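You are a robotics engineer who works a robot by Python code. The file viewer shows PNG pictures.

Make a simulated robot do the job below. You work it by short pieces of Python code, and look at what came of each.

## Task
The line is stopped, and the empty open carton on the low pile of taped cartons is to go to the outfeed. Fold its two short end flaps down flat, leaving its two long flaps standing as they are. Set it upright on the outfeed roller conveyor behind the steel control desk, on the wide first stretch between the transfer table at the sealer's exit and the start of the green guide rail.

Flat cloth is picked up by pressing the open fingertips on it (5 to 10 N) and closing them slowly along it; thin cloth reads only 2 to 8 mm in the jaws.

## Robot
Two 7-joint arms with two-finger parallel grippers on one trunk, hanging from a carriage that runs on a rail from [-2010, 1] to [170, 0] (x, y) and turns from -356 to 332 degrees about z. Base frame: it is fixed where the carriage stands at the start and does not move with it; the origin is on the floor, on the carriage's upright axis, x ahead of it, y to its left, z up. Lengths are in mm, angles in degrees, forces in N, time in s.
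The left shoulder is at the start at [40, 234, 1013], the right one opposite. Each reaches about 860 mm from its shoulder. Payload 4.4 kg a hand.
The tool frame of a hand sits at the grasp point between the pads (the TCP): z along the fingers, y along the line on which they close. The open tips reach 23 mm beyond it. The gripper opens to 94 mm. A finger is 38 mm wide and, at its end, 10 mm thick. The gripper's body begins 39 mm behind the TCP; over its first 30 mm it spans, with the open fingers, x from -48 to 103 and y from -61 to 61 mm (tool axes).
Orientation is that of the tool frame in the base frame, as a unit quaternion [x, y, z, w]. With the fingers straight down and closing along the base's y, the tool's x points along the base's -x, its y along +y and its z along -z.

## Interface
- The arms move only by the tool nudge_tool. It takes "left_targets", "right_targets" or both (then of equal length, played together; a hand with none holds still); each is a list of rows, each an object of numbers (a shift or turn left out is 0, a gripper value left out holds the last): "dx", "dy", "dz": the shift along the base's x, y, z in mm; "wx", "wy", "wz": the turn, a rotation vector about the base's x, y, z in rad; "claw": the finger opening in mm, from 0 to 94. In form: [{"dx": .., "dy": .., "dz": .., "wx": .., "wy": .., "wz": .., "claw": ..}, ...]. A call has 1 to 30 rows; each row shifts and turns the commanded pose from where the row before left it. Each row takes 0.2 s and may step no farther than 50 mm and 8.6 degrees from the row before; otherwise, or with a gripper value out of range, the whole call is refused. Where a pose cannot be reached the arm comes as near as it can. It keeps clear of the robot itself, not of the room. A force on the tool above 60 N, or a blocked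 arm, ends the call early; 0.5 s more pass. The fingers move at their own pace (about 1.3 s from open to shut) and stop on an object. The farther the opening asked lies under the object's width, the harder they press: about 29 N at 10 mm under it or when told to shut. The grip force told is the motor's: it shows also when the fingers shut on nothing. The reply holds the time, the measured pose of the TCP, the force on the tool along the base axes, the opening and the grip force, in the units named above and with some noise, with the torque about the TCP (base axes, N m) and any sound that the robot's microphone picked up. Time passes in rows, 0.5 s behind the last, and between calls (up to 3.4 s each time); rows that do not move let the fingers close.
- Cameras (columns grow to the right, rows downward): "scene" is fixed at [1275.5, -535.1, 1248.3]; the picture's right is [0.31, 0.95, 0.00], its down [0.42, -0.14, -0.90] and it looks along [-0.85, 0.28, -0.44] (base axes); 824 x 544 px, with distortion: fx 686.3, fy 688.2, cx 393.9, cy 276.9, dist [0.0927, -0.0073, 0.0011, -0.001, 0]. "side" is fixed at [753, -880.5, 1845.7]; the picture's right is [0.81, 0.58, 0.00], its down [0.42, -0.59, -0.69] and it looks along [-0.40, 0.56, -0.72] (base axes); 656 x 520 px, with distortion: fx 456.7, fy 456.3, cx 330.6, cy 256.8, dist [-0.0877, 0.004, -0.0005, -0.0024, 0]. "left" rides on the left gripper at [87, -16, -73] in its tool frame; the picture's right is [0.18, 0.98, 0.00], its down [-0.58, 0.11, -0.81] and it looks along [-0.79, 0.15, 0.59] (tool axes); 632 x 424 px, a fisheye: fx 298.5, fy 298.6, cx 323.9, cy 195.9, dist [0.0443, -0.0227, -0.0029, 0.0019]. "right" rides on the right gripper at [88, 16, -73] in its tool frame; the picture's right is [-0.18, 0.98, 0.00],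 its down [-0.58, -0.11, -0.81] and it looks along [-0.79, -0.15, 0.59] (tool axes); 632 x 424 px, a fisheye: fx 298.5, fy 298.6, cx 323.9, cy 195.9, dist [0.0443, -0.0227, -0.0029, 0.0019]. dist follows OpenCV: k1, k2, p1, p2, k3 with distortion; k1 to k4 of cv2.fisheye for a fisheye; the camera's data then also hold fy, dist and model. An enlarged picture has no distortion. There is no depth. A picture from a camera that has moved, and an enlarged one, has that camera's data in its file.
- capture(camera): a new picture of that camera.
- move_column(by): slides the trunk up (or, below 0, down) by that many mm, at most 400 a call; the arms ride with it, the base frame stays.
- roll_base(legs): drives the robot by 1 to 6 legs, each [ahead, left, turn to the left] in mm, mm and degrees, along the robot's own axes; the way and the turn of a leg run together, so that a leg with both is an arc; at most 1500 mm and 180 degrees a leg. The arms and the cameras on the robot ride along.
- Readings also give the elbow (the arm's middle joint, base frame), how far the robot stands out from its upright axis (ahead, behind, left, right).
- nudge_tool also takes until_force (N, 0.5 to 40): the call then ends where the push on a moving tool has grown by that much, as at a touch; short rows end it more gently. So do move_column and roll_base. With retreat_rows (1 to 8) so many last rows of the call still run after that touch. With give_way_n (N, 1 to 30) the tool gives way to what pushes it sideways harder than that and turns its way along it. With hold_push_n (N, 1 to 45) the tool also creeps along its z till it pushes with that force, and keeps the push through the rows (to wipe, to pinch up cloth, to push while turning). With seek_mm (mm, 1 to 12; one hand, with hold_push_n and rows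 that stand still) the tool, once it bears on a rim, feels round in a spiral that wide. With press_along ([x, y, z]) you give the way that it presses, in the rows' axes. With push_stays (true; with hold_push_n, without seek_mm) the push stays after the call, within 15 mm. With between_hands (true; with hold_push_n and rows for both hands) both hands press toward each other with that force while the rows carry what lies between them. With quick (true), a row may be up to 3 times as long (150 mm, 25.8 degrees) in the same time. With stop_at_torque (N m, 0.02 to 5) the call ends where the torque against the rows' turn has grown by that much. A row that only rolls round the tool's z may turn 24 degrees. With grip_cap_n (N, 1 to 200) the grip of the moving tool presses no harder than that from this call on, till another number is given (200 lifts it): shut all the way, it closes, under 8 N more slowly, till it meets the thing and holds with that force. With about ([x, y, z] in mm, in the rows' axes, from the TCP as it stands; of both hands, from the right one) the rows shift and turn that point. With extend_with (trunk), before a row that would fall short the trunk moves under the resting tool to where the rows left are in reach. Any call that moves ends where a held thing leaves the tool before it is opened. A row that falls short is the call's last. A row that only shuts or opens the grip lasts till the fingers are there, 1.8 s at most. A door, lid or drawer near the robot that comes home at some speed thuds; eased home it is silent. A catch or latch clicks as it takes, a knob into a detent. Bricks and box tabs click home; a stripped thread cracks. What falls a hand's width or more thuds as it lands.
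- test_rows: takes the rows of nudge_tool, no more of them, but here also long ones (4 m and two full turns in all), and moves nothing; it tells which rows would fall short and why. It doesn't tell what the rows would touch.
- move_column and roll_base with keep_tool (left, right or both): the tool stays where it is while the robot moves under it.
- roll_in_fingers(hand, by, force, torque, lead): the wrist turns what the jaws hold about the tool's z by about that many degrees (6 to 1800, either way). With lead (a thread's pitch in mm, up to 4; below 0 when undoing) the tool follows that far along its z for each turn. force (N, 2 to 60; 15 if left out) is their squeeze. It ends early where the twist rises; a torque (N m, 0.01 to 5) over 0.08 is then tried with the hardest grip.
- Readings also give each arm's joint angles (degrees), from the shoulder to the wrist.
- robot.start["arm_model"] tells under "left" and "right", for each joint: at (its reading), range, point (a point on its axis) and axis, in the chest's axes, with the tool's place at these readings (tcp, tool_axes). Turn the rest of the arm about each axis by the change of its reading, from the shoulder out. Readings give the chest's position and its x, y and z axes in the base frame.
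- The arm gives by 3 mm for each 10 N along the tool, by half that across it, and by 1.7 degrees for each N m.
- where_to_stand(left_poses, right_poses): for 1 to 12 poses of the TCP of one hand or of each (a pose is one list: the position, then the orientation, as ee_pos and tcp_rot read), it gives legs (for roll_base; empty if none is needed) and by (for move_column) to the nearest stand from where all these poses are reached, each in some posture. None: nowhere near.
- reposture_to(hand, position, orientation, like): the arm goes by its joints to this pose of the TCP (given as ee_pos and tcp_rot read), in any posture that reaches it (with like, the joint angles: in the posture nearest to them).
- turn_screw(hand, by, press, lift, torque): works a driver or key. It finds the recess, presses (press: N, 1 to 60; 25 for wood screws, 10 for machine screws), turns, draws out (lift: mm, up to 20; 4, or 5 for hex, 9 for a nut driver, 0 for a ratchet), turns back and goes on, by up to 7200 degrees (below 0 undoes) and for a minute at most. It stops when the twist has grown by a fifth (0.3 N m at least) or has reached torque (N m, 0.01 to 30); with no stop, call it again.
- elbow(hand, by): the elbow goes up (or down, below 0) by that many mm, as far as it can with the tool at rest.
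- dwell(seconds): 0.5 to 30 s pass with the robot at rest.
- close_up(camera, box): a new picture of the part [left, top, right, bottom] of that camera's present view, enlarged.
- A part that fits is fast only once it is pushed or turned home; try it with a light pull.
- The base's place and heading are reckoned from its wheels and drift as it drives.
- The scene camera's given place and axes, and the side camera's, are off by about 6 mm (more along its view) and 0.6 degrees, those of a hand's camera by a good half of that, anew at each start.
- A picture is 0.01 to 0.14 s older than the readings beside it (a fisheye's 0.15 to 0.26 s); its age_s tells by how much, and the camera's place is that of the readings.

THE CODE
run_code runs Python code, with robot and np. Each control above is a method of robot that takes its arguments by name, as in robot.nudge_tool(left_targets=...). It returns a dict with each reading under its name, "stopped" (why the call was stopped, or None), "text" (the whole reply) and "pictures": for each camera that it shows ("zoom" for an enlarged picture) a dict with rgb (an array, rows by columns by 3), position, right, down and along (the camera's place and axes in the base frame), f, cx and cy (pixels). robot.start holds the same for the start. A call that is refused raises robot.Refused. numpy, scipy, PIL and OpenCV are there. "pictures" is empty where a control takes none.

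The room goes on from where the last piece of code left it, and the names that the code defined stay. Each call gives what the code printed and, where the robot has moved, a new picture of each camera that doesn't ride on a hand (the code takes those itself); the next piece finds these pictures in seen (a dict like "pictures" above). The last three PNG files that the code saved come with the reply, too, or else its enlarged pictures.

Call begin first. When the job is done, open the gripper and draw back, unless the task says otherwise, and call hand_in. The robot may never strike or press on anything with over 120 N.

Request:
begin()

```text
The code runs in /workdir/runs/start0.
clock: 0.0
left_ee_pos: [444.3, -54.6, 1022.2]
left_tcp_rot: [-0.001, 1.0, 0.0, 0.0]
left_wrist_force: [0.3, -0.2, 0.4]
left_moment: [0.0, 0.0, 0.0]
left_gripper_width: 94.1
left_grasp_force: 0.1
left_joint angles: [92.6, 4.8, -64.8, 93.4, 94.5, -115.2, 90.1]
left_elbow: [416.3, 239.8, 1044.5]
right_ee_pos: [411.6, -456.6, 1013.6]
right_tcp_rot: [0.0, 1.0, -0.001, 0.0]
right_wrist_force: [0.1, -0.2, 0.1]
right_moment: [-0.01, 0.0, 0.0]
right_gripper_width: 94.1
right_grasp_force: 0.0
right_joint angles: [93.9, 77.2, -66.9, 108.3, 99.9, -115.2, 33.4]
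right_elbow: [152.6, -594.0, 1034.8]
trunk travel left (down, up): [-150.0, 620.0]
robot x, y, heading: [0.8, -0.9, 0.1]
stands out: [501.0, 94.0, 307.0, 665.0]
chest position: [0.1, 0.8, 1012.9]
chest axes: [[1.0, 0.0, 0.0], [0.0, 1.0, 0.0], [0.0, 0.0, 1.0]]
at 0 s; pictures: scene, side
```

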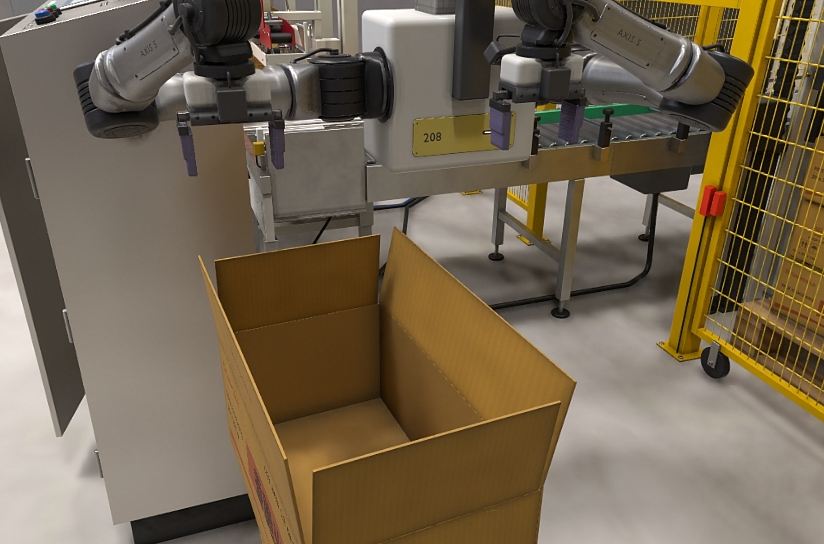

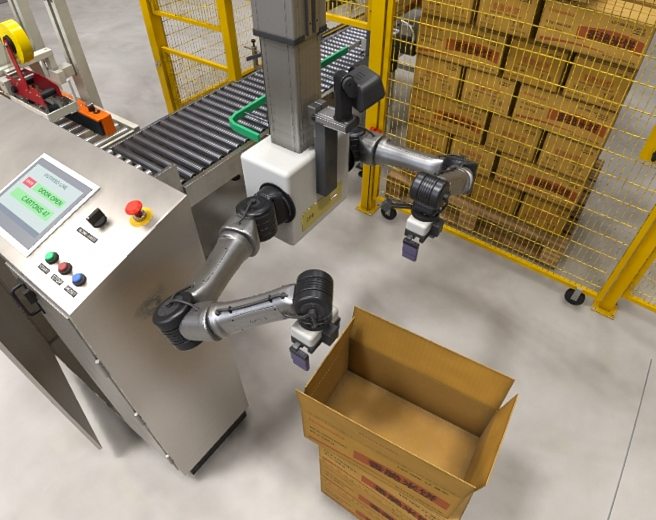

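```python
import json
from PIL import Image
s=robot.start
print(s.keys())
print(s['arm_model'])
for k,v in s['pictures'].items():
    print(k,{a:b for a,b in v.items() if a!='rgb'})
def save(p,name):
    Image.fromarray(np.asarray(p['rgb']).astype(np.uint8)).save(name)
L=robot.capture(camera='left'); R=robot.capture(camera='right')
print(L['text'])
for n,r in (('left',L),('right',R)):
    p=r['pictures'][n]; print({a:b for a,b in p.items() if a!='rgb'}); save(p,n+'.png')
```

```text
dict_keys(['stopped', 'text', 'clock', 'left_ee_pos', 'left_tcp_rot', 'left_wrist_force', 'left_moment', 'left_gripper_width', 'left_grasp_force', 'left_joint angles', 'left_elbow', 'right_ee_pos', 'right_tcp_rot', 'right_wrist_force', 'right_moment', 'right_gripper_width', 'right_grasp_force', 'right_joint angles', 'right_elbow', 'trunk travel left (down, up)', 'robot x, y, heading', 'stands out', 'chest position', 'chest axes', 'pictures', 'arm_model'])
{'left': {'at': [92.61, 4.84, -64.81, 93.36, 94.46, -115.17, 90.09], 'range': [[-66.0, 170.0], [-23.0, 147.0], [-147.0, 147.0], [2.0, 144.0], [-164.0, 164.0], [-115.0, 115.0], [-172.0, 172.0]], 'point': [[40.0, 161.4, 0.0], [40.0, 234.3, 0.0], [151.8, 243.8, 5.1], [414.6, 237.8, 30.4], [445.6, 144.5, 76.9], [445.3, -55.9, 171.0], [445.2, -55.9, 116.0]], 'axis': [[0.0, -1.0, 0.0], [-0.0455, 0.0, 0.999], [-0.9954, -0.0844, -0.0454], [0.0771, -0.4241, -0.9023], [0.0015, 0.9051, -0.4252], [-1.0, 0.0016, 0.0], [0.0, 0.0, 1.0]], 'slides': [False, False, False, False, False, False, False], 'tcp': [445.2, -55.9, 9.0], 'tool_axes': [[-1.0, 0.0, 0.0], [0.0, 1.0, 0.0], [0.0, 0.0, -1.0]]}, 'right': {'at': [93.91, 77.23, -66.9, 108.31, 99.89, -115.17, 33.43], 'range': [[-66.0, 170.0], [-23.0, 147.0], [-147.0, 147.0], [2.0, 144.0], [-164.0, 164.0], [-115.0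, 115.0], [-172.0, 172.0]], 'point': [[40.0, -161.4, 0.0], [40.0, -234.4, 0.0], [64.8, -343.9, 1.7], [149.7, -593.2, 19.8], [243.4, -568.2, 69.0], [410.6, -457.6, 163.0], [410.6, -457.7, 108.0]], 'axis': [[0.0, -1.0, 0.0], [0.0681, 0.0, -0.9977], [0.2205, -0.9753, 0.0151], [-0.4444, -0.0867, 0.8916], [0.755, 0.4995, 0.4249], [0.5514, -0.8343, 0.001], [0.0002, -0.001, -1.0]], 'slides': [False, False, False, False, False, False, False], 'tcp': [410.6, -457.8, 1.0], 'tool_axes': [[-1.0, -0.0006, -0.0002], [-0.0006, 1.0, -0.001], [0.0002, -0.001, -1.0]]}}
scene {'position': array([1275.5, -535.1, 1248.3]), 'right': array([0.3149, 0.9491, 0.    ]), 'down': array([ 0.4191, -0.139 , -0.8972]), 'along': array([-0.8516,  0.2825, -0.4415]), 'f': 686.3, 'cx': 393.9, 'cy': 276.9, 'fy': 688.2, 'dist': array([ 0.0927, -0.0073,  0.0011, -0.001 ,  0.    ]), 'model': 'radial', 'age_s': 0.056}
right {'position': array([ 321.7, -441.7, 1086.9]), 'right': array([ 0.1845,  0.9828, -0.0016]), 'down': array([ 0.582 , -0.108 ,  0.8059]), 'along': array([ 0.7919, -0.1496, -0.592 ]), 'f': 298.5, 'cx': 323.9, 'cy': 195.9, 'fy': 298.6, 'dist': array([ 0.0443, -0.0227, -0.0029,  0.0019]), 'model': 'fisheye', 'age_s': 0.161}
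left {'position': array([ 358.7,  -72.1, 1093. ]), 'right': array([-1.839e-01,  9.829e-01, -6.000e-04]), 'down': array([0.5813, 0.1093, 0.8063]), 'along': array([ 0.7926,  0.1479, -0.5914]), 'f': 298.5, 'cx': 323.9, 'cy': 195.9, 'fy': 298.6, 'dist': array([ 0.0443, -0.0227, -0.0029,  0.0019]), 'model': 'fisheye', 'age_s': 0.254}
side {'position': array([ 753. , -880.5, 1845.7]), 'right': array([0.8127, 0.5827, 0.    ]), 'down': array([ 0.422 , -0.5886, -0.6896]), 'along': array([-0.4018,  0.5604, -0.7242]), 'f': 456.7, 'cx': 330.6, 'cy': 256.8, 'fy': 456.3, 'dist': array([-0.0877,  0.004 , -0.0005, -0.0024,  0.    ]), 'model': 'radial', 'age_s': 0.072}
taken
{'position': array([ 358.7,  -72.1, 1093. ]), 'right': array([-1.839e-01,  9.829e-01, -6.000e-04]), 'down': array([0.5813, 0.1093, 0.8063]), 'along': array([ 0.7926,  0.1479, -0.5914]), 'f': 298.5, 'cx': 323.9, 'cy': 195.9, 'fy': 298.6, 'dist': array([ 0.0443, -0.0227, -0.0029,  0.0019]), 'model': 'fisheye', 'age_s': 0.254}
{'position': array([ 321.7, -441.7, 1086.9]), 'right': array([ 0.1845,  0.9828, -0.0016]), 'down': array([ 0.582 , -0.108 ,  0.8059]), 'along': array([ 0.7919, -0.1496, -0.592 ]), 'f': 298.5, 'cx': 323.9, 'cy': 195.9, 'fy': 298.6, 'dist': array([ 0.0443, -0.0227, -0.0029,  0.0019]), 'model': 'fisheye', 'age_s': 0.161}
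at 0 s; pictures: left.png, right.png
```

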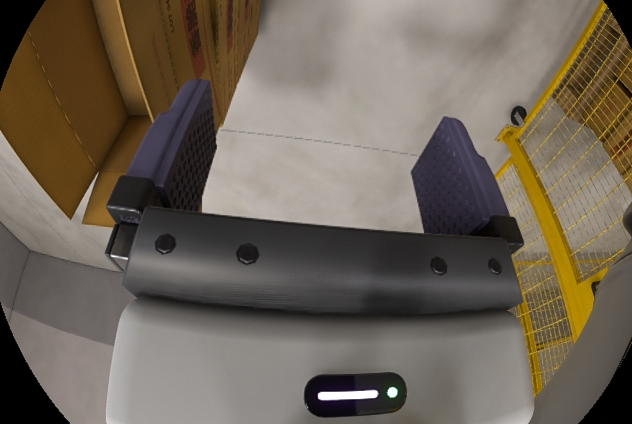

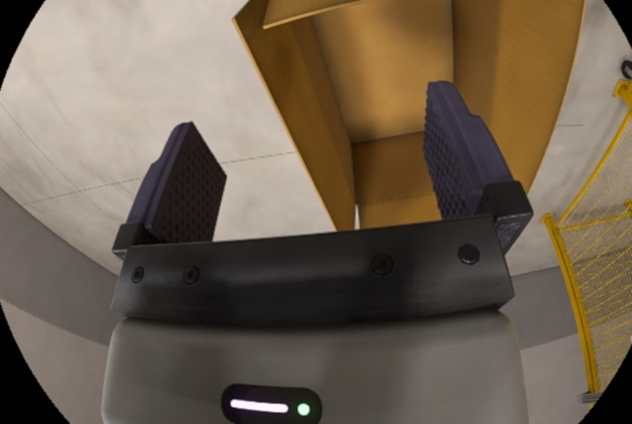

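```python
import cv2
from scipy.spatial.transform import Rotation as Rot
np.set_printoptions(precision=1,suppress=True)
def ray(p,u,v):
    K=np.array([[p['f'],0,p['cx']],[0,p.get('fy',p['f']),p['cy']],[0,0,1.]])
    pt=np.array([[[u,v]]],float)
    if p.get('dist') is not None and p.get('model')=='fisheye':
        xd=(u-p['cx'])/p['f']; yd=(v-p['cy'])/p['fy']; td=np.hypot(xd,yd); k=p['dist']; t=td
        for _ in range(30):
            f=t*(1+k[0]*t**2+k[1]*t**4+k[2]*t**6+k[3]*t**8)-td
            df=1+3*k[0]*t**2+5*k[1]*t**4+7*k[2]*t**6+9*k[3]*t**8
            t-=f/df
        s=np.sin(t)/max(td,1e-9); d=np.array([xd*s,yd*s,np.cos(t)])
    elif p.get('dist') is not None:
        x,y=cv2.undistortPoints(pt,K,np.array(p['dist'],float))[0,0]; d=np.array([x,y,1])
    else:
        d=np.array([(u-p['cx'])/p['f'],(v-p['cy'])/p.get('fy',p['f']),1])
    w=d[0]*np.array(p['right'])+d[1]*np.array(p['down'])+d[2]*np.array(p['along'])
    return np.array(p['position'],float), w/np.linalg.norm(w)
def proj(p,X):
    X=np.atleast_2d(np.array(X,float))-np.array(p['position'])
    c=np.stack([X@np.array(p['right']),X@np.array(p['down']),X@np.array(p['along'])],1)
    fy=p.get('fy',p['f'])
    if p.get('dist') is not None and p.get('model')=='fisheye':
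        r=np.hypot(c[:,0],c[:,1]); t=np.arctan2(r,c[:,2]);k=p['dist']
        td=t*(1+k[0]*t**2+k[1]*t**4+k[2]*t**6+k[3]*t**8)
        return np.stack([p['cx']+p['f']*td*c[:,0]/r,p['cy']+fy*td*c[:,1]/r],1)
    K=np.array([[p['f'],0,p['cx']],[0,fy,p['cy']],[0,0,1.]])
    d=np.array(p['dist'],float) if p.get('dist') is not None else np.zeros(5)
    return cv2.projectPoints(c,np.zeros(3),np.zeros(3),K,d)[0][:,0]
def tri(*obs):
    A=np.zeros((3,3));b=np.zeros(3);rs=[]
    for p,u,v in obs:
        o,d=ray(p,u,v);M=np.eye(3)-np.outer(d,d);A+=M;b+=M@o;rs.append((o,M))
    X=np.linalg.solve(A,b)
    return X,[round(float(np.linalg.norm(M@(X-o))),1) for o,M in rs]
def onz(p,u,v,z):
    o,d=ray(p,u,v);return o+d*(z-o[2])/d[2]
def onplane(p,u,v,P,n):
    o,d=ray(p,u,v);return o+d*np.dot(np.array(P)-o,n)/np.dot(d,n)
S0=robot.start['pictures']['scene'];D0=robot.start['pictures']['side']
z1=robot.close_up(camera='side',box=[280,290,540,520])['pictures']['zoom']
z2=robot.close_up(camera='scene',box=[170,200,610,544])['pictures']['zoom']
for z in (z1,z2): print({a:b for a,b in z.items() if a!='rgb'}, z['rgb'].shape)
save(z1,'z1.png');save(z2,'z2.png')
```

```text
{'position': array([ 753. , -880.5, 1845.7]), 'right': array([0.8, 0.6, 0. ]), 'down': array([ 0.4, -0.6, -0.7]), 'along': array([-0.4,  0.6, -0.7]), 'f': 968.4, 'cx': 147.3, 'cy': -70.6, 'age_s': 0.072} (521, 656, 3)
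{'position': array([1275.5, -535.1, 1248.3]), 'right': array([0.3, 0.9, 0. ]), 'down': array([ 0.4, -0.1, -0.9]), 'along': array([-0.9,  0.3, -0.4]), 'f': 1098.7, 'cx': 417.6, 'cy': 122.5, 'age_s': 0.056} (543, 824, 3)
at 0 s; pictures: z1.png, z2.png
```

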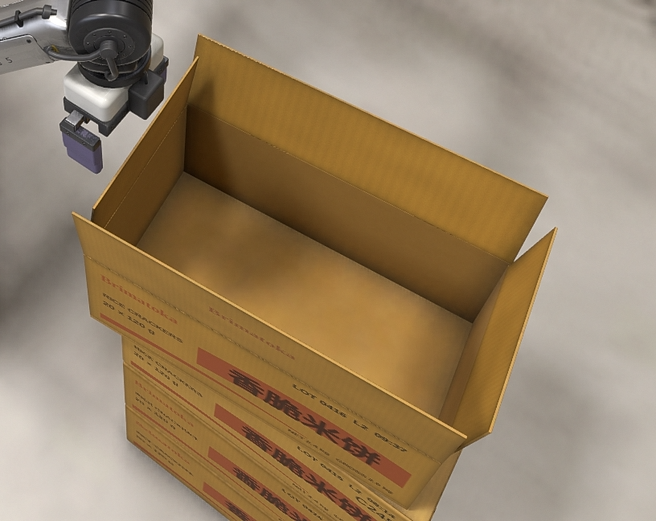

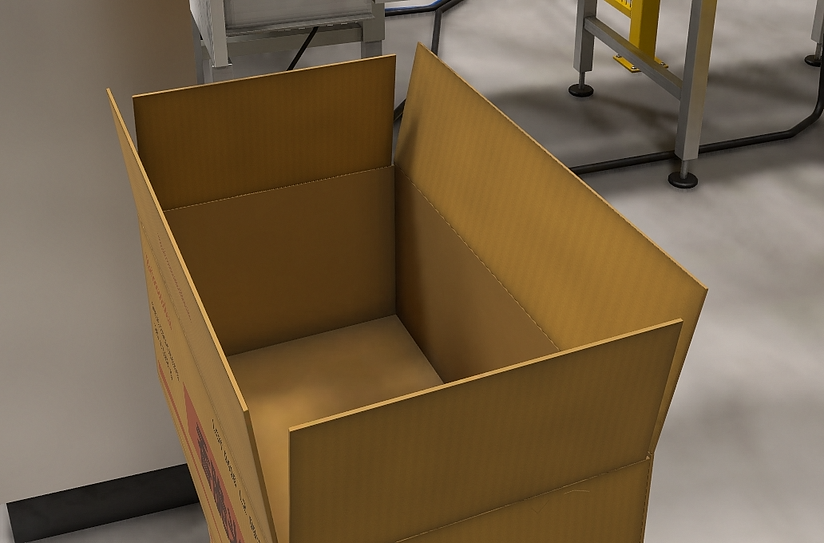

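```python
pts={
'longL_near_tip':((199,35),(419,43)),
'longL_far_tip':((547,198),(707,289)),
'longR_near_tip':((73,213),(108,89)),
'longR_far_tip':((466,437),(246,411)),
'near_tip_L':((196,57),(395,56)),
'near_tip_R':((93,209),(134,96)),
'far_tip_L':((556,228),(682,320)),
'far_tip_R':((490,432),(290,430)),
'hinge_nearL':((188,105),(394,165)),
'hinge_farL':((513,263),(651,457)),
'bottom_nearL':((184,171),(396,315)),
}
P={}
for k,(a,b) in pts.items():
    X,e=tri((z1,*a),(z2,*b));P[k]=X;print(k,X,e)
print(onz(z1,88,257,P['hinge_nearL'][2]), onz(z1,91,316,P['bottom_nearL'][2]),onz(z1,472,323,P['bottom_nearL'][2]))
```

```text
longL_near_tip [ 368.4 -232.1  861.2] [0.8, 0.8]
longL_far_tip [ 807.4 -196.3  864.6] [0.7, 0.7]
longR_near_tip [ 392.3 -517.   864.6] [0.2, 0.2]
longR_far_tip [ 831.2 -480.5  867.7] [0.3, 0.3]
near_tip_L [ 382.9 -260.3  857.4] [0.7, 0.7]
near_tip_R [ 405.5 -498.   860.6] [0.7, 0.7]
far_tip_L [ 827.8 -224.8  863. ] [0.2, 0.2]
far_tip_R [ 848.  -461.6  864. ] [0.5, 0.5]
hinge_nearL [ 373.9 -259.1  739.2] [1.4, 1.4]
hinge_farL [ 810.7 -220.9  743.8] [2.0, 2.0]
bottom_nearL [ 372.2 -257.6  559.8] [1.9, 1.9]
[ 396.1 -504.2  739.2] [ 392.  -505.4  559.8] [ 807.  -219.2  559.8]
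at 0 s; pictures: none, as the robot has not moved
```

```python
z3=robot.close_up(camera='side',box=[0,0,380,260])['pictures']['zoom']
z4=robot.close_up(camera='scene',box=[200,0,500,260])['pictures']['zoom']
z5=robot.close_up(camera='scene',box=[460,40,824,340])['pictures']['zoom']
save(z3,'z3.png');save(z4,'z4.png');save(z5,'z5.png')
```

```text
at 0 s; pictures: z3.png, z4.png, z5.png
```

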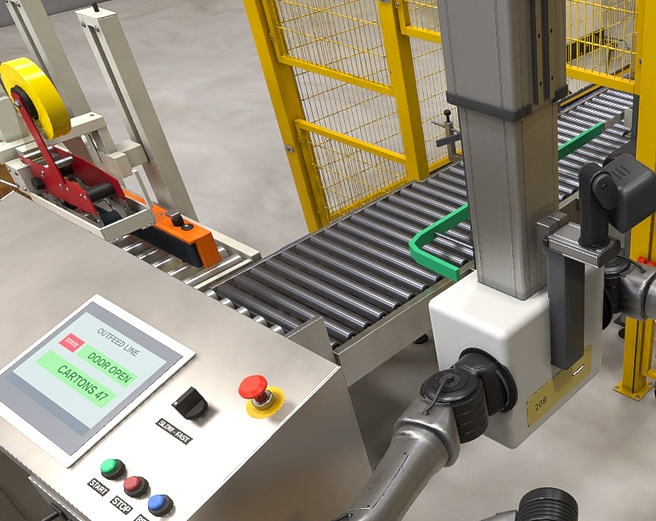

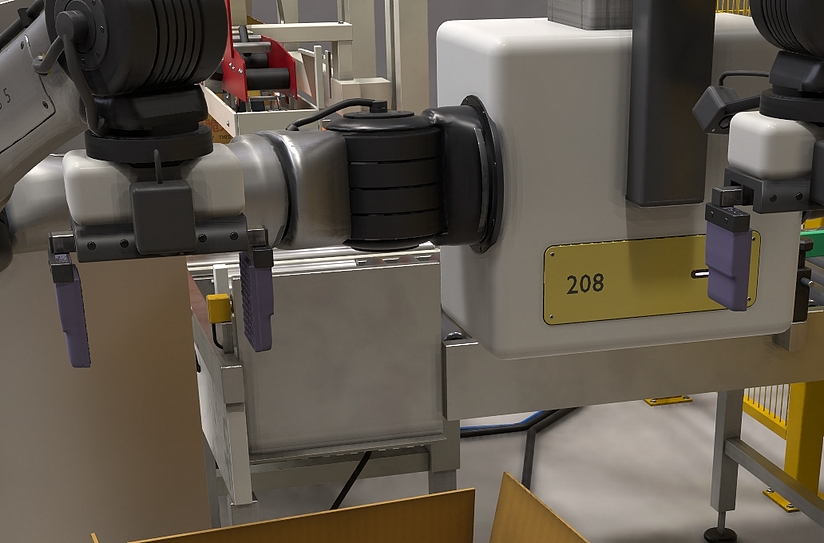

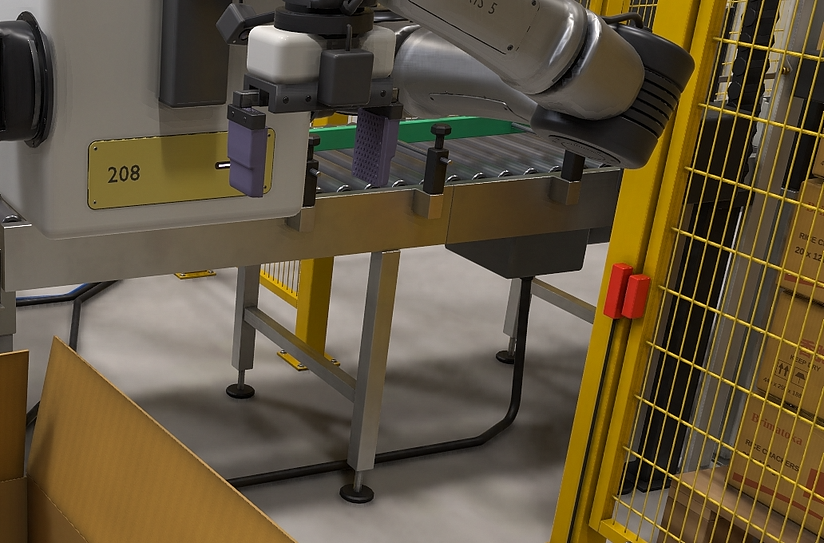

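```python
print('feet',onz(z5,356,495,5),onz(z5,240,392,5),onz(z5,507,358,5))
print('conv near corner top', tri((z3,335,351),(z4,445,344)))
print('conv near corner bottom', tri((z3,347,387),(z4,447,420)))
print('plate top corner', tri((z3,323,316),(z4,439,256)))
for z in (650,700,750):
  print(z,[onz(z3,*q,z) for q in ((335,351),(213,288),(412,243),(459,277),(468,208),(330,228),(413,181),(432,285))])
print('desk floor',onz(D0,246,412,0),onz(D0,192,474,0),onz(S0,252,522,0),onz(S0,134,544,0))
print('desk top',tri((D0,187,196),(S0,235,10)))
print('fence post',onz(S0,678,350,0),onz(D0,367,209,0),onz(D0,603,312,0),onz(S0,714,375,0), onz(z5,305,362,0),onz(z5,195,273,0))
```

```text
feet [-638.3  744.2    5. ] [-1166.7   742.5     5. ] [-1141.6  1474.4     5. ]
conv near corner top (array([-704.7,   36.7,  620. ]), [6.0, 6.0])
conv near corner bottom (array([-685.2,   30.5,  509. ]), [4.1, 4.1])
plate top corner (array([-684.6,   21.8,  752.9]), [2.8, 2.8])
650 [array([-672.5,   21.6,  650. ]), array([-1193.7,    18. ,   650. ]), array([-900.7,  544.7,  650. ]), array([-646.5,  483.1,  650. ]), array([-909.6,  823.1,  650. ]), array([-1185.8,   457.7,   650. ]), array([-1203.5,   860.3,   650. ]), array([-682.2,  404.3,  650. ])]
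700 [array([-612.9,  -16.2,  700. ]), array([-1112.3,   -19.6,   700. ]), array([-831.5,  485.1,  700. ]), array([-588. ,  426.1,  700. ]), array([-840.1,  751.8,  700. ]), array([-1104.7,   401.7,   700. ]), array([-1121.7,   787.5,   700. ]), array([-622.2,  350.5,  700. ])]
750 [array([-553.3,  -53.9,  750. ]), array([-1030.9,   -57.2,   750. ]), array([-762.4,  425.5,  750. ]), array([-529.4,  369.1,  750. ]), array([-770.6,  680.6,  750. ]), array([-1023.7,   345.8,   750. ]), array([-1039.9,   714.7,   750. ]), array([-562.2,  296.8,  750. ])]
desk floor [ -31.  -403.8    0. ] [ -25.8 -723.1    0. ] [   5.7 -467.6    0. ] [ -19.2 -726.7    0. ]
desk top (array([ -49.5, -379.8, 1132.5]), [10.5, 10.5])
fence post [-309.3  992.7    0. ] [-326.3 1013.     0. ] [1107.7 1049.4    0. ] [-154.5 1000.9    0. ] [-1289.8   983.3     0. ] [-1998.9   998.7     0. ]
at 0 s; pictures: none, as the robot has not moved
```

```python
for q in ((187,196),(160,232),(68,317),(0,95)):
    print(onplane(D0,*q,[-25,0,0],[1,0,0]))
print(onplane(S0,0,38,[-25,0,0],[1,0,0]), onplane(S0,243,130,[-25,0,0],[1,0,0]))
AM=robot.start['arm_model']
def fk(hand,q):
    m=AM[hand];R=np.eye(3);t=np.zeros(3);pts=[]
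    for i in range(7):
        p=np.array(m['point'][i]);a=np.array(m['axis'][i]);a=a/np.linalg.norm(a)
        pts.append(R@p+t)
        Ri=Rot.from_rotvec(a*np.radians(q[i]-m['at'][i])).as_matrix()
        t=R@(p-Ri@p)+t;R=R@Ri
    return R@np.array(m['tcp'])+t, R@np.array(m['tool_axes']).T, np.array(pts)
def show(r):
    print('stopped:',r['stopped'],'t',r['clock'])
    for h in ('left','right'):
        print(h,r[h+'_ee_pos'],r[h+'_tcp_rot'],'F',r[h+'_wrist_force'],'M',r[h+'_moment'],'w',r[h+'_gripper_width'],r[h+'_grasp_force'],'\n   q',r[h+'_joint angles'],'elb',r[h+'_elbow'])
    print('base',r['robot x, y, heading'],'chest',r['chest position'],'out',r['stands out'])
    for l in r['text'].split('\n'):
        if any(w in l.lower() for w in ('sound','heard','thud','click','short','mean')): print('  >>',l)
r=robot.move_column(by=300);print(r['text'])
```

```text
[ -25.  -386.3 1159.5]
[ -25.  -484.  1115.8]
[ -25.  -752.5 1074.2]
[ -25.  -660.2 1540. ]
[ -25.  -753.1 1091. ] [ -25.  -399.6  924.1]
clock: 4.5
left_ee_pos: [444.8, -56.3, 1320.9]
left_tcp_rot: [-0.001, 1.0, 0.0, 0.0]
left_wrist_force: [-0.5, 0.7, 1.1]
left_moment: [0.01, 0.01, -0.02]
left_gripper_width: 94.1
left_grasp_force: 0.0
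left_joint angles: [92.4, 4.8, -64.7, 93.4, 94.3, -115.3, 90.1]
left_elbow: [413.1, 237.3, 1342.0]
right_ee_pos: [411.4, -456.6, 1313.1]
right_tcp_rot: [0.0, 1.0, -0.001, 0.0]
right_wrist_force: [-0.4, 0.1, 0.2]
right_moment: [-0.01, -0.04, 0.0]
right_gripper_width: 94.1
right_grasp_force: 0.1
right_joint angles: [93.9, 77.3, -67.1, 108.4, 99.9, -115.0, 33.5]
right_elbow: [146.4, -592.0, 1333.1]
trunk travel left (down, up): [-450.0, 320.0]
robot x, y, heading: [0.8, -0.9, 0.1]
stands out: [500.0, 94.0, 307.0, 666.0]
chest position: [-0.1, 0.2, 1312.1]
chest axes: [[1.0, 0.0, 0.0001], [0.0, 1.0, -0.0001], [-0.0001, 0.0001, 1.0]]
at 4 s; pictures: scene, side
```

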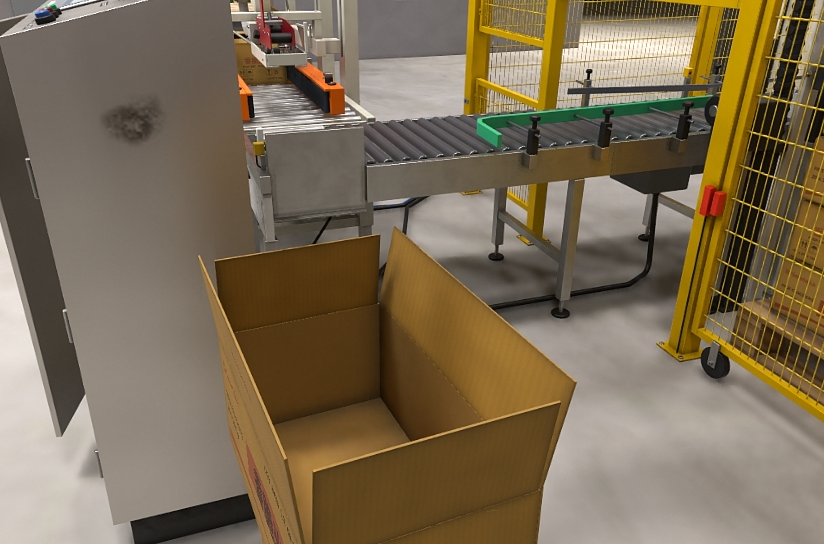

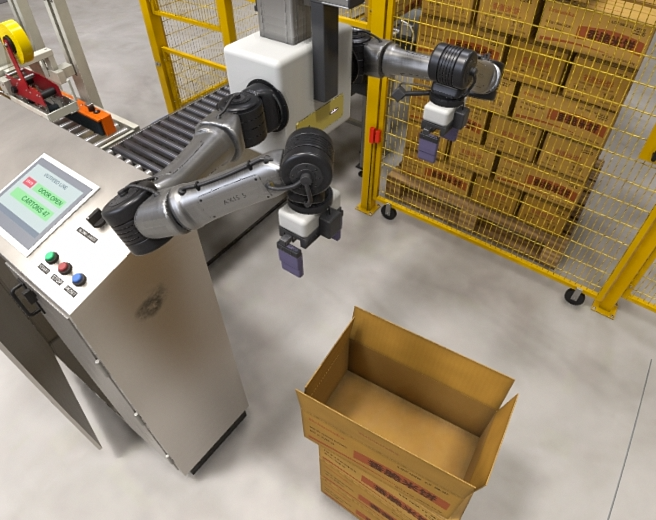

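```python
z6=robot.close_up(camera='scene',box=[330,70,560,220])['pictures']['zoom']
save(z6,'z6.png')
print(proj(D0,[[444.8,-56.3,1320.9],[411.4,-456.6,1313.1]]))
```

```text
[[437.8 138.5]
 [312.2 241. ]]
at 4 s; pictures: z6.png
```

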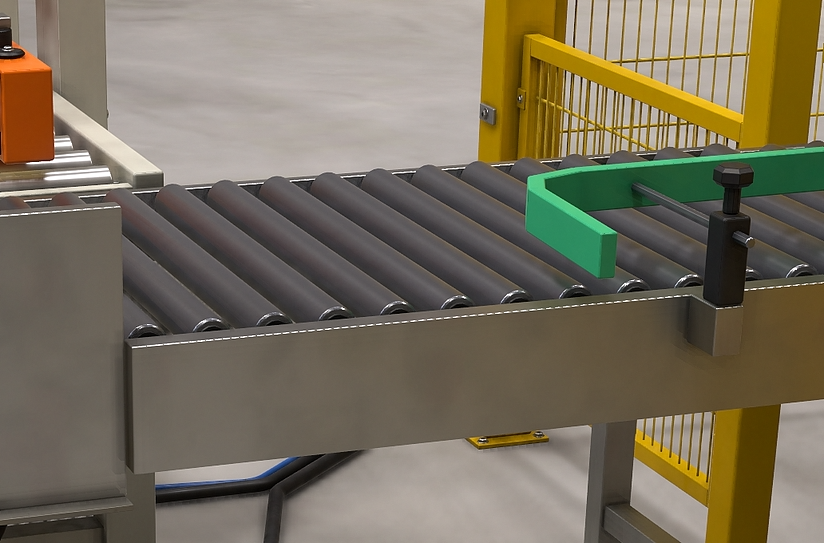

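```python
print('rail tip top',tri((z6,609,234),(z3,459,268)))
print('rail bend top',tri((z6,528,177),(z3,409,243)))
print('corner',tri((z6,131,347),(z3,337,353)))
print('corner bottom',tri((z6,135,474),(z3,347,387)))
print('plate',tri((z6,120,205),(z3,323,316)))
print('sealer frame corner',tri((z6,163,174),(z3,260,252)))
for z in (630,640,650,660):
    print(z,'near roller ends',onz(z6,146,325,z),onz(z6,575,286,z),' far',onz(z6,172,185,z),onz(z6,525,159,z))
    print('    side',onz(z3,356,329,z),onz(z3,425,273,z),onz(z3,228,281,z),onz(z3,340,224,z))
```

```text
rail tip top (array([-603.4,  437.7,  710. ]), [8.5, 8.5])
rail bend top (array([-826. ,  462.4,  705.9]), [6.9, 6.9])
corner (array([-692.8,   33.8,  620.9]), [5.5, 5.5])
corner bottom (array([-688. ,   32.5,  506.5]), [3.8, 3.8])
plate (array([-696.2,   27.1,  742.9]), [5.2, 5.2])
sealer frame corner (array([-1291.4,   246.1,   620.5]), [6.9, 6.9])
630 near roller ends [-712.2   48.4  630. ] [-706.5  452.8  630. ]  far [-1187.6   218.7   630. ] [-1179.6   618.7   630. ]
    side [-725.1  138.9  630. ] [-769.6  462.1  630. ] [-1222.1    82.8   630. ] [-1211.7   517.8   630. ]
640 near roller ends [-680.   39.  640.] [-674.4  436.8  640. ]  far [-1147.8   206.5   640. ] [-1139.9   600.    640. ]
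    side [-713.   130.5  640. ] [-757.   451.1  640. ] [-1205.8    74.9   640. ] [-1195.5   506.3   640. ]
650 near roller ends [-647.9   29.5  650. ] [-642.4  420.8  650. ]  far [-1108.    194.3   650. ] [-1100.2   581.3   650. ]
    side [-700.8  122.1  650. ] [-744.5  440.   650. ] [-1189.6    66.9   650. ] [-1179.3   494.8   650. ]
660 near roller ends [-615.7   20.1  660. ] [-610.3  404.8  660. ]  far [-1068.1   182.1   660. ] [-1060.5   562.7   660. ]
    side [-688.7  113.7  660. ] [-732.  429.  660.] [-1173.3    59.    660. ] [-1163.2   483.3   660. ]
at 4 s; pictures: none, as the robot has not moved
```

```python
last=r
def pose(h,r=None):
    r=r or last
    return np.array(r[h+'_ee_pos'],float),Rot.from_quat(r[h+'_tcp_rot'])
RD=Rot.from_quat([0,1,0,0])
CMD={h:pose(h) for h in ('left','right')}
def rows_between(p0,R0,p1,R1,n):
    d=(np.array(p1)-p0)/n; w=(R1*R0.inv()).as_rotvec()/n
    return [dict(dx=float(d[0]),dy=float(d[1]),dz=float(d[2]),wx=float(w[0]),wy=float(w[1]),wz=float(w[2])) for _ in range(n)]
def nsteps(p0,R0,p1,R1,step,ang):
    return max(1,int(np.ceil(np.linalg.norm(np.array(p1)-p0)/step)),int(np.ceil(np.degrees((R1*R0.inv()).magnitude())/ang)))
def mk(left=None,right=None,step=30,ang=6,claw={}):
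    T={h:t for h,t in (('left',left),('right',right)) if t is not None}
    n=max(nsteps(*pose(h),*t,step,ang) for h,t in T.items())
    a={}
    for h,t in T.items():
        rows=rows_between(*pose(h),*t,n)
        if h in claw:
            for x in rows: x['claw']=claw[h]
        a[h+'_targets']=rows
    return a
def go(left=None,right=None,step=30,ang=6,claw={},**kw):
    global last
    a=mk(left,right,step,ang,claw)
    last=robot.nudge_tool(**a,**kw);return last
def cap(h,name=None):
    p=robot.capture(camera=h)['pictures'][h]
    if name: save(p,name)
    return p
Ry=lambda a:Rot.from_euler('y',a,degrees=True)
Rz=lambda a:Rot.from_euler('z',a,degrees=True)
Rx=lambda a:Rot.from_euler('x',a,degrees=True)
tl=([420,-100,1130],Ry(28)*Rx(-15)*RD); tr=([400,-400,1100],Ry(28)*RD)
print(robot.test_rows(**mk(tl,tr))['text'])
```

```text
every row is in reach
at 4 s; pictures: scene, side
```

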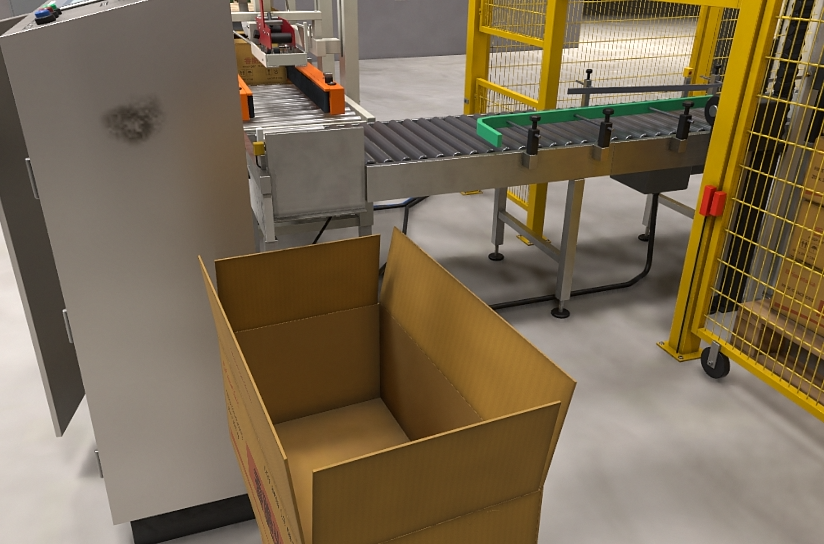

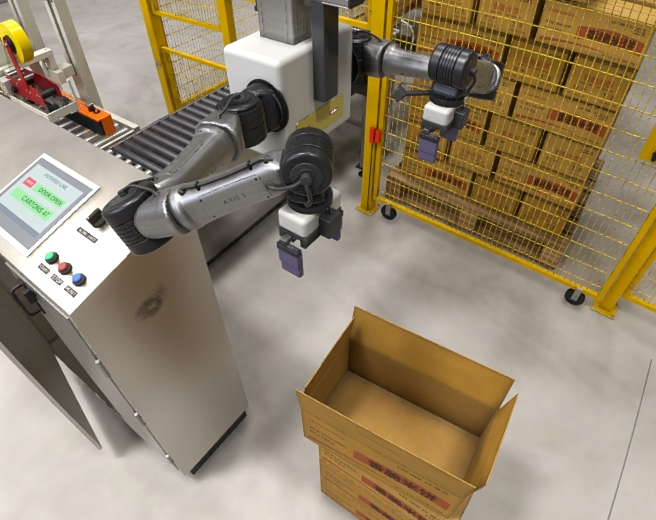

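```python
show(go(tl,tr))
def overlay(p,pts,name,s=2):
    im=cv2.resize(np.asarray(p['rgb']).astype(np.uint8),None,fx=s,fy=s,interpolation=cv2.INTER_CUBIC)
    for X in pts:
        u,v=proj(p,X)[0]
        if abs(u)<5000 and abs(v)<5000: cv2.circle(im,(int(round((u+.5)*s-.5)),int(round((v+.5)*s-.5))),4,(0,255,255),1)
    Image.fromarray(im).save(name)
L1=cap('left');R1=cap('right')
overlay(L1,P.values(),'left.png');overlay(R1,P.values(),'right.png')
```

```text
stopped: None t 6.5
left [419.6, -100.8, 1131.7] [-0.031, 0.962, -0.127, -0.241] F [-0.2, 0.4, 0.6] M [0.0, 0.02, 0.01] w 94.1 0.1 
   q [74.3, 7.2, -76.6, 89.6, 103.8, -89.8, 85.5] elb [404.9, 253.9, 1217.1]
right [400.2, -400.1, 1102.5] [-0.001, 0.97, -0.002, -0.245] F [0.1, 0.6, -0.5] M [0.0, -0.01, -0.01] w 94.1 0.0 
   q [74.3, 68.6, -81.2, 106.0, 100.5, -108.4, 39.4] elb [198.3, -571.0, 1271.1]
base [0.8, -0.9, 0.1] chest [0.7, -1.0, 1311.6] out [553.0, 94.0, 317.0, 644.0]
at 6 s; pictures: scene, side, left.png, right.png
```

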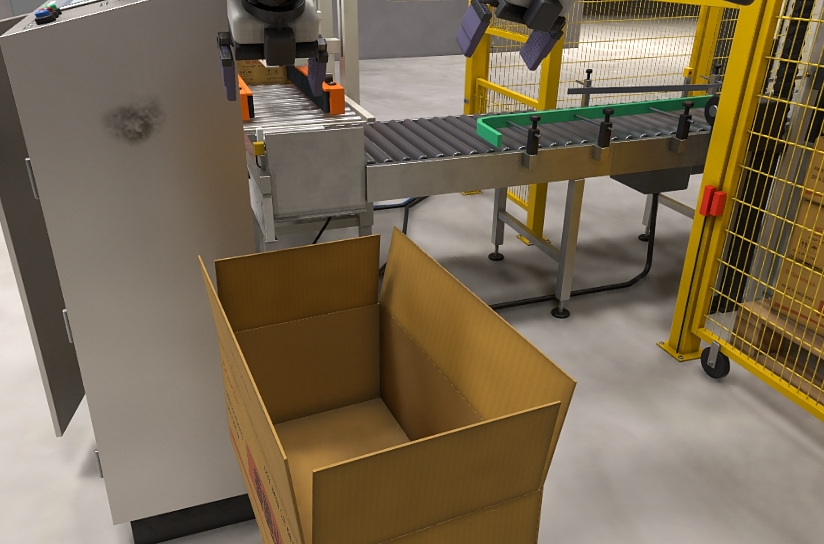

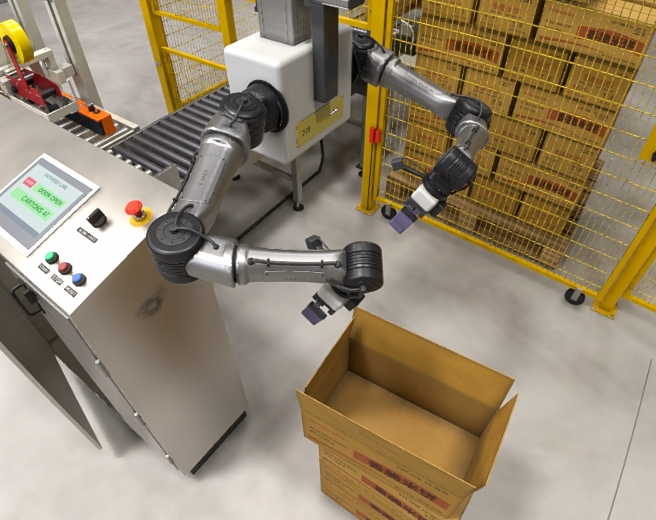

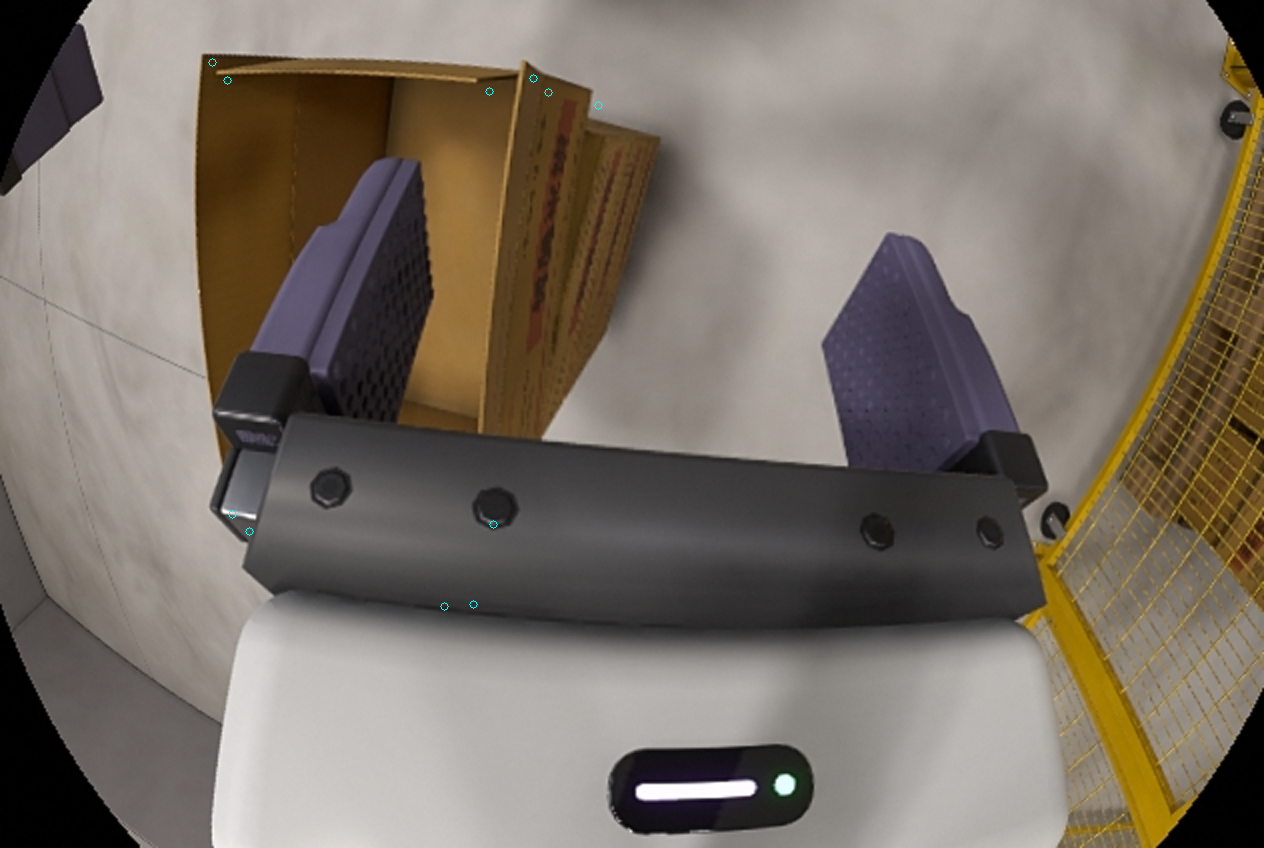

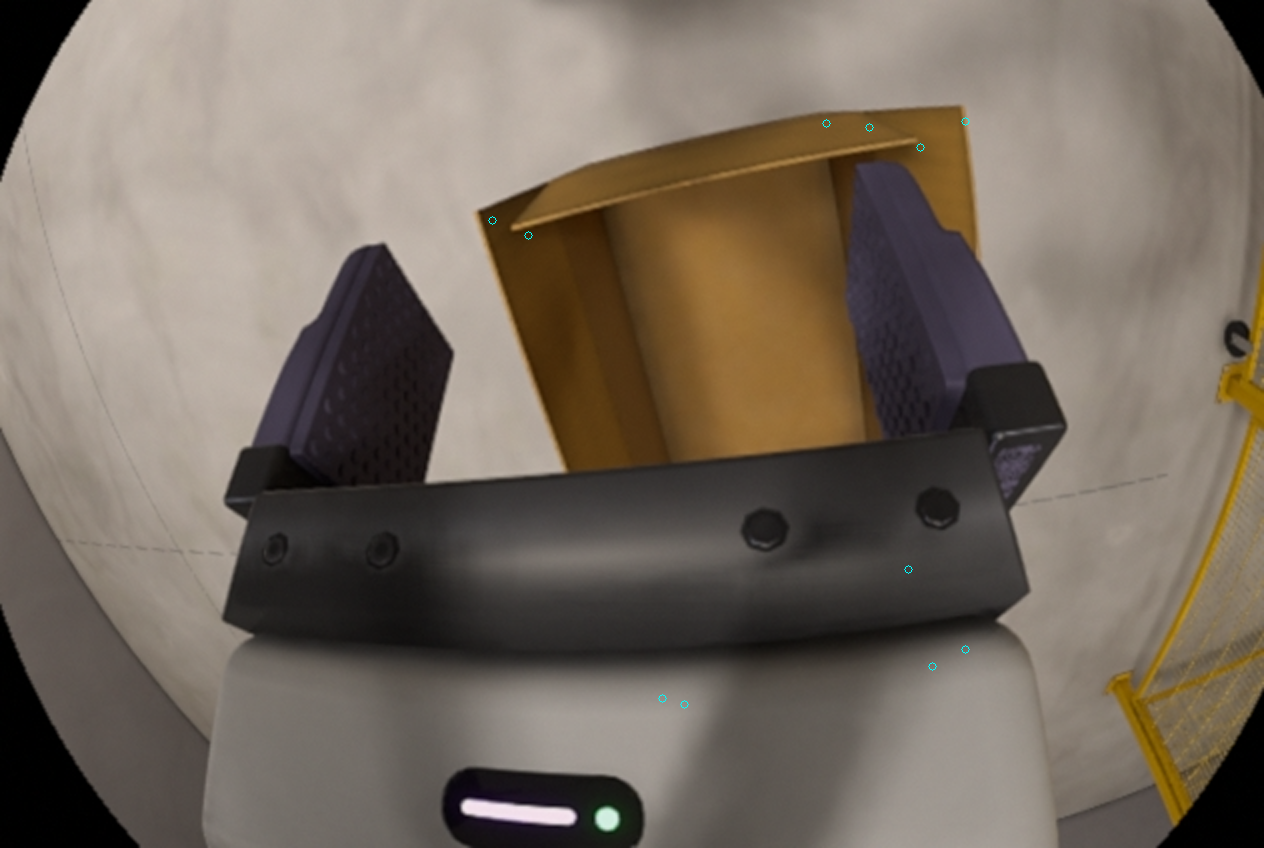

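```python
h2=lambda u,v:((u+.5)/2-.5,(v+.5)/2-.5)
hp={'longR_near_tip':((204,55),(477,212)),'near_tip_R':((217,73),(513,229)),'near_tip_L':((476,81),(916,140)),'longL_near_tip':((525,62),(962,106))}
for k,(a,b) in hp.items():
    X,e=tri((L1,*h2(*a)),(R1,*h2(*b)));print(k,X,e,X-P[k])
```

```text
longR_near_tip [ 385.8 -523.7  869.6] [0.7, 0.7] [-6.5 -6.6  4.9]
near_tip_R [ 400.  -504.2  868.2] [0.5, 0.5] [-5.5 -6.2  7.6]
near_tip_L [ 378.2 -266.6  868.3] [0.0, 0.0] [-4.7 -6.2 10.9]
longL_near_tip [ 359.8 -236.8  869.2] [0.2, 0.2] [-8.6 -4.7  8. ]
at 6 s; pictures: none, as the robot has not moved
```

```python
off=np.array([-6,-6,7.])
YAW=4.9
U=Rz(YAW).apply([1,0,0]);V=Rz(YAW).apply([0,1,0]);Z=np.array([0,0,1.])
C=np.array([597,-367.5,747.])
cw=lambda u,v,z:C+u*U+v*V+z*Z
for k in P: 
    d=P[k]+off-C;print(k,np.array([d@U,d@V,d[2]]))
last=robot.roll_base(legs=[[60,0,0],[0,0,-15]]);show(last)
```

```text
longL_near_tip [-222.7  149.   121.2]
longL_far_tip [217.8 147.2 124.6]
longR_near_tip [-223.2 -137.   124.6]
longR_far_tip [ 217.2 -138.   127.7]
near_tip_L [-210.6  119.6  117.4]
near_tip_R [-208.4 -119.2  120.6]
far_tip_L [235.7 117.  123. ]
far_tip_R [ 235.6 -120.7  124. ]
hinge_nearL [-219.5  121.6   -0.8]
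hinge_farL [219.  122.3   3.8]
bottom_nearL [-221.1  123.2 -180.2]
stopped: None t 8.6
left [440.9, -205.9, 1131.4] [0.094, 0.958, -0.094, -0.254] F [0.2, -0.3, 0.3] M [0.02, 0.0, -0.02] w 94.1 0.0 
   q [74.3, 7.2, -76.6, 89.7, 103.7, -89.8, 85.6] elb [515.0, 137.4, 1218.5]
right [344.4, -491.0, 1102.8] [0.126, 0.962, 0.031, -0.24] F [0.4, 0.0, -0.3] M [0.0, -0.02, 0.02] w 94.1 0.0 
   q [74.4, 68.8, -81.1, 106.3, 100.4, -108.3, 39.5] elb [105.8, -605.5, 1272.2]
base [61.0, -0.9, -15.0] chest [61.4, 0.3, 1312.1] out [552.0, 94.0, 317.0, 645.0]
at 9 s; pictures: scene, side
```

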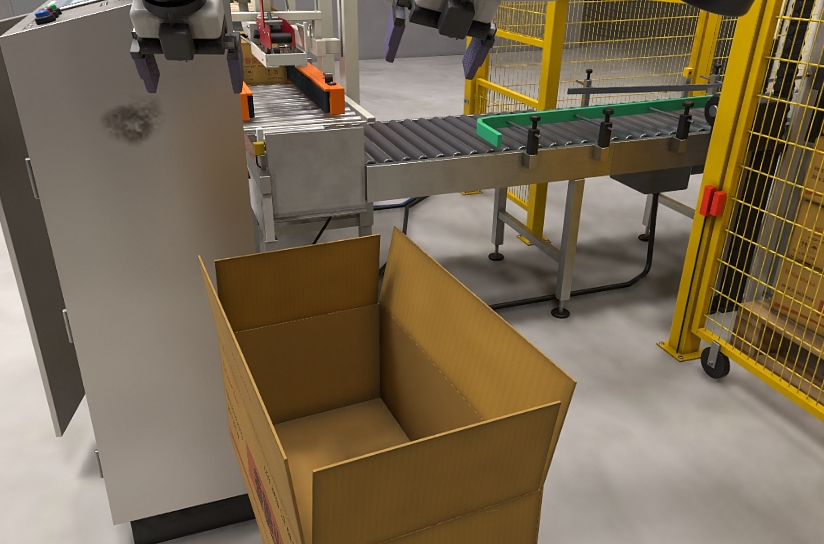

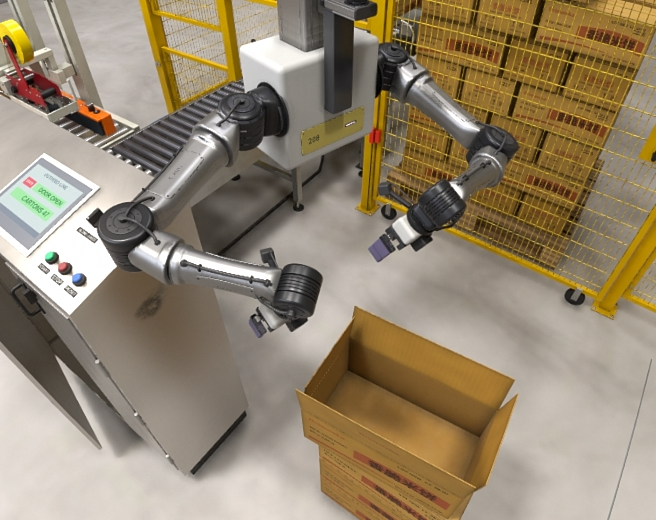

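```python
last=robot.move_column(by=-60)
aL=12.2;aR=7.3
RL=Rz(YAW)*Rx(-aL)*RD; RR=Rz(YAW)*Rx(aR)*RD; RC=Rz(YAW)*RD
pL=lambda r,u=0:cw(u,122+r*np.sin(np.radians(aL)),r*np.cos(np.radians(aL)))
pR=lambda r,u=0:cw(u,-122-r*np.sin(np.radians(aR)),r*np.cos(np.radians(aR)))
tl=(pL(175),RL);tr=(cw(-255,-10,230),RC)
t=robot.test_rows(**mk(tl,tr));print(t['text'])
if 'every row' in t['text']:
    show(go(tl,tr,claw={'left':60,'right':60}))
    L2=cap('left');R2=cap('right')
    overlay(L2,[pL(124,u) for u in range(-220,221,40)]+[pL(0,u) for u in range(-220,221,40)],'left.png')
    overlay(R2,[p+off for p in P.values()],'right.png')
```

```text
every row is in reach
stopped: None t 11.8
left [582.3, -209.8, 918.4] [-0.041, 0.994, -0.106, 0.004] F [0.3, 0.3, -0.3] M [0.0, -0.01, 0.01] w 60.2 0.1 
   q [70.2, 7.1, -88.7, 73.2, 72.2, -71.2, 86.6] elb [505.2, 138.1, 1124.7]
right [344.1, -399.8, 976.9] [-0.046, 0.999, 0.002, 0.001] F [0.1, -0.1, -0.3] M [-0.01, 0.0, 0.03] w 59.9 0.1 
   q [65.4, 69.7, -82.6, 128.6, 73.6, -82.9, 39.2] elb [92.9, -603.6, 1189.2]
base [61.0, -0.8, -15.0] chest [61.5, -0.6, 1249.8] out [606.0, 94.0, 316.0, 646.0]
at 12 s; pictures: scene, side, left.png, right.png
```

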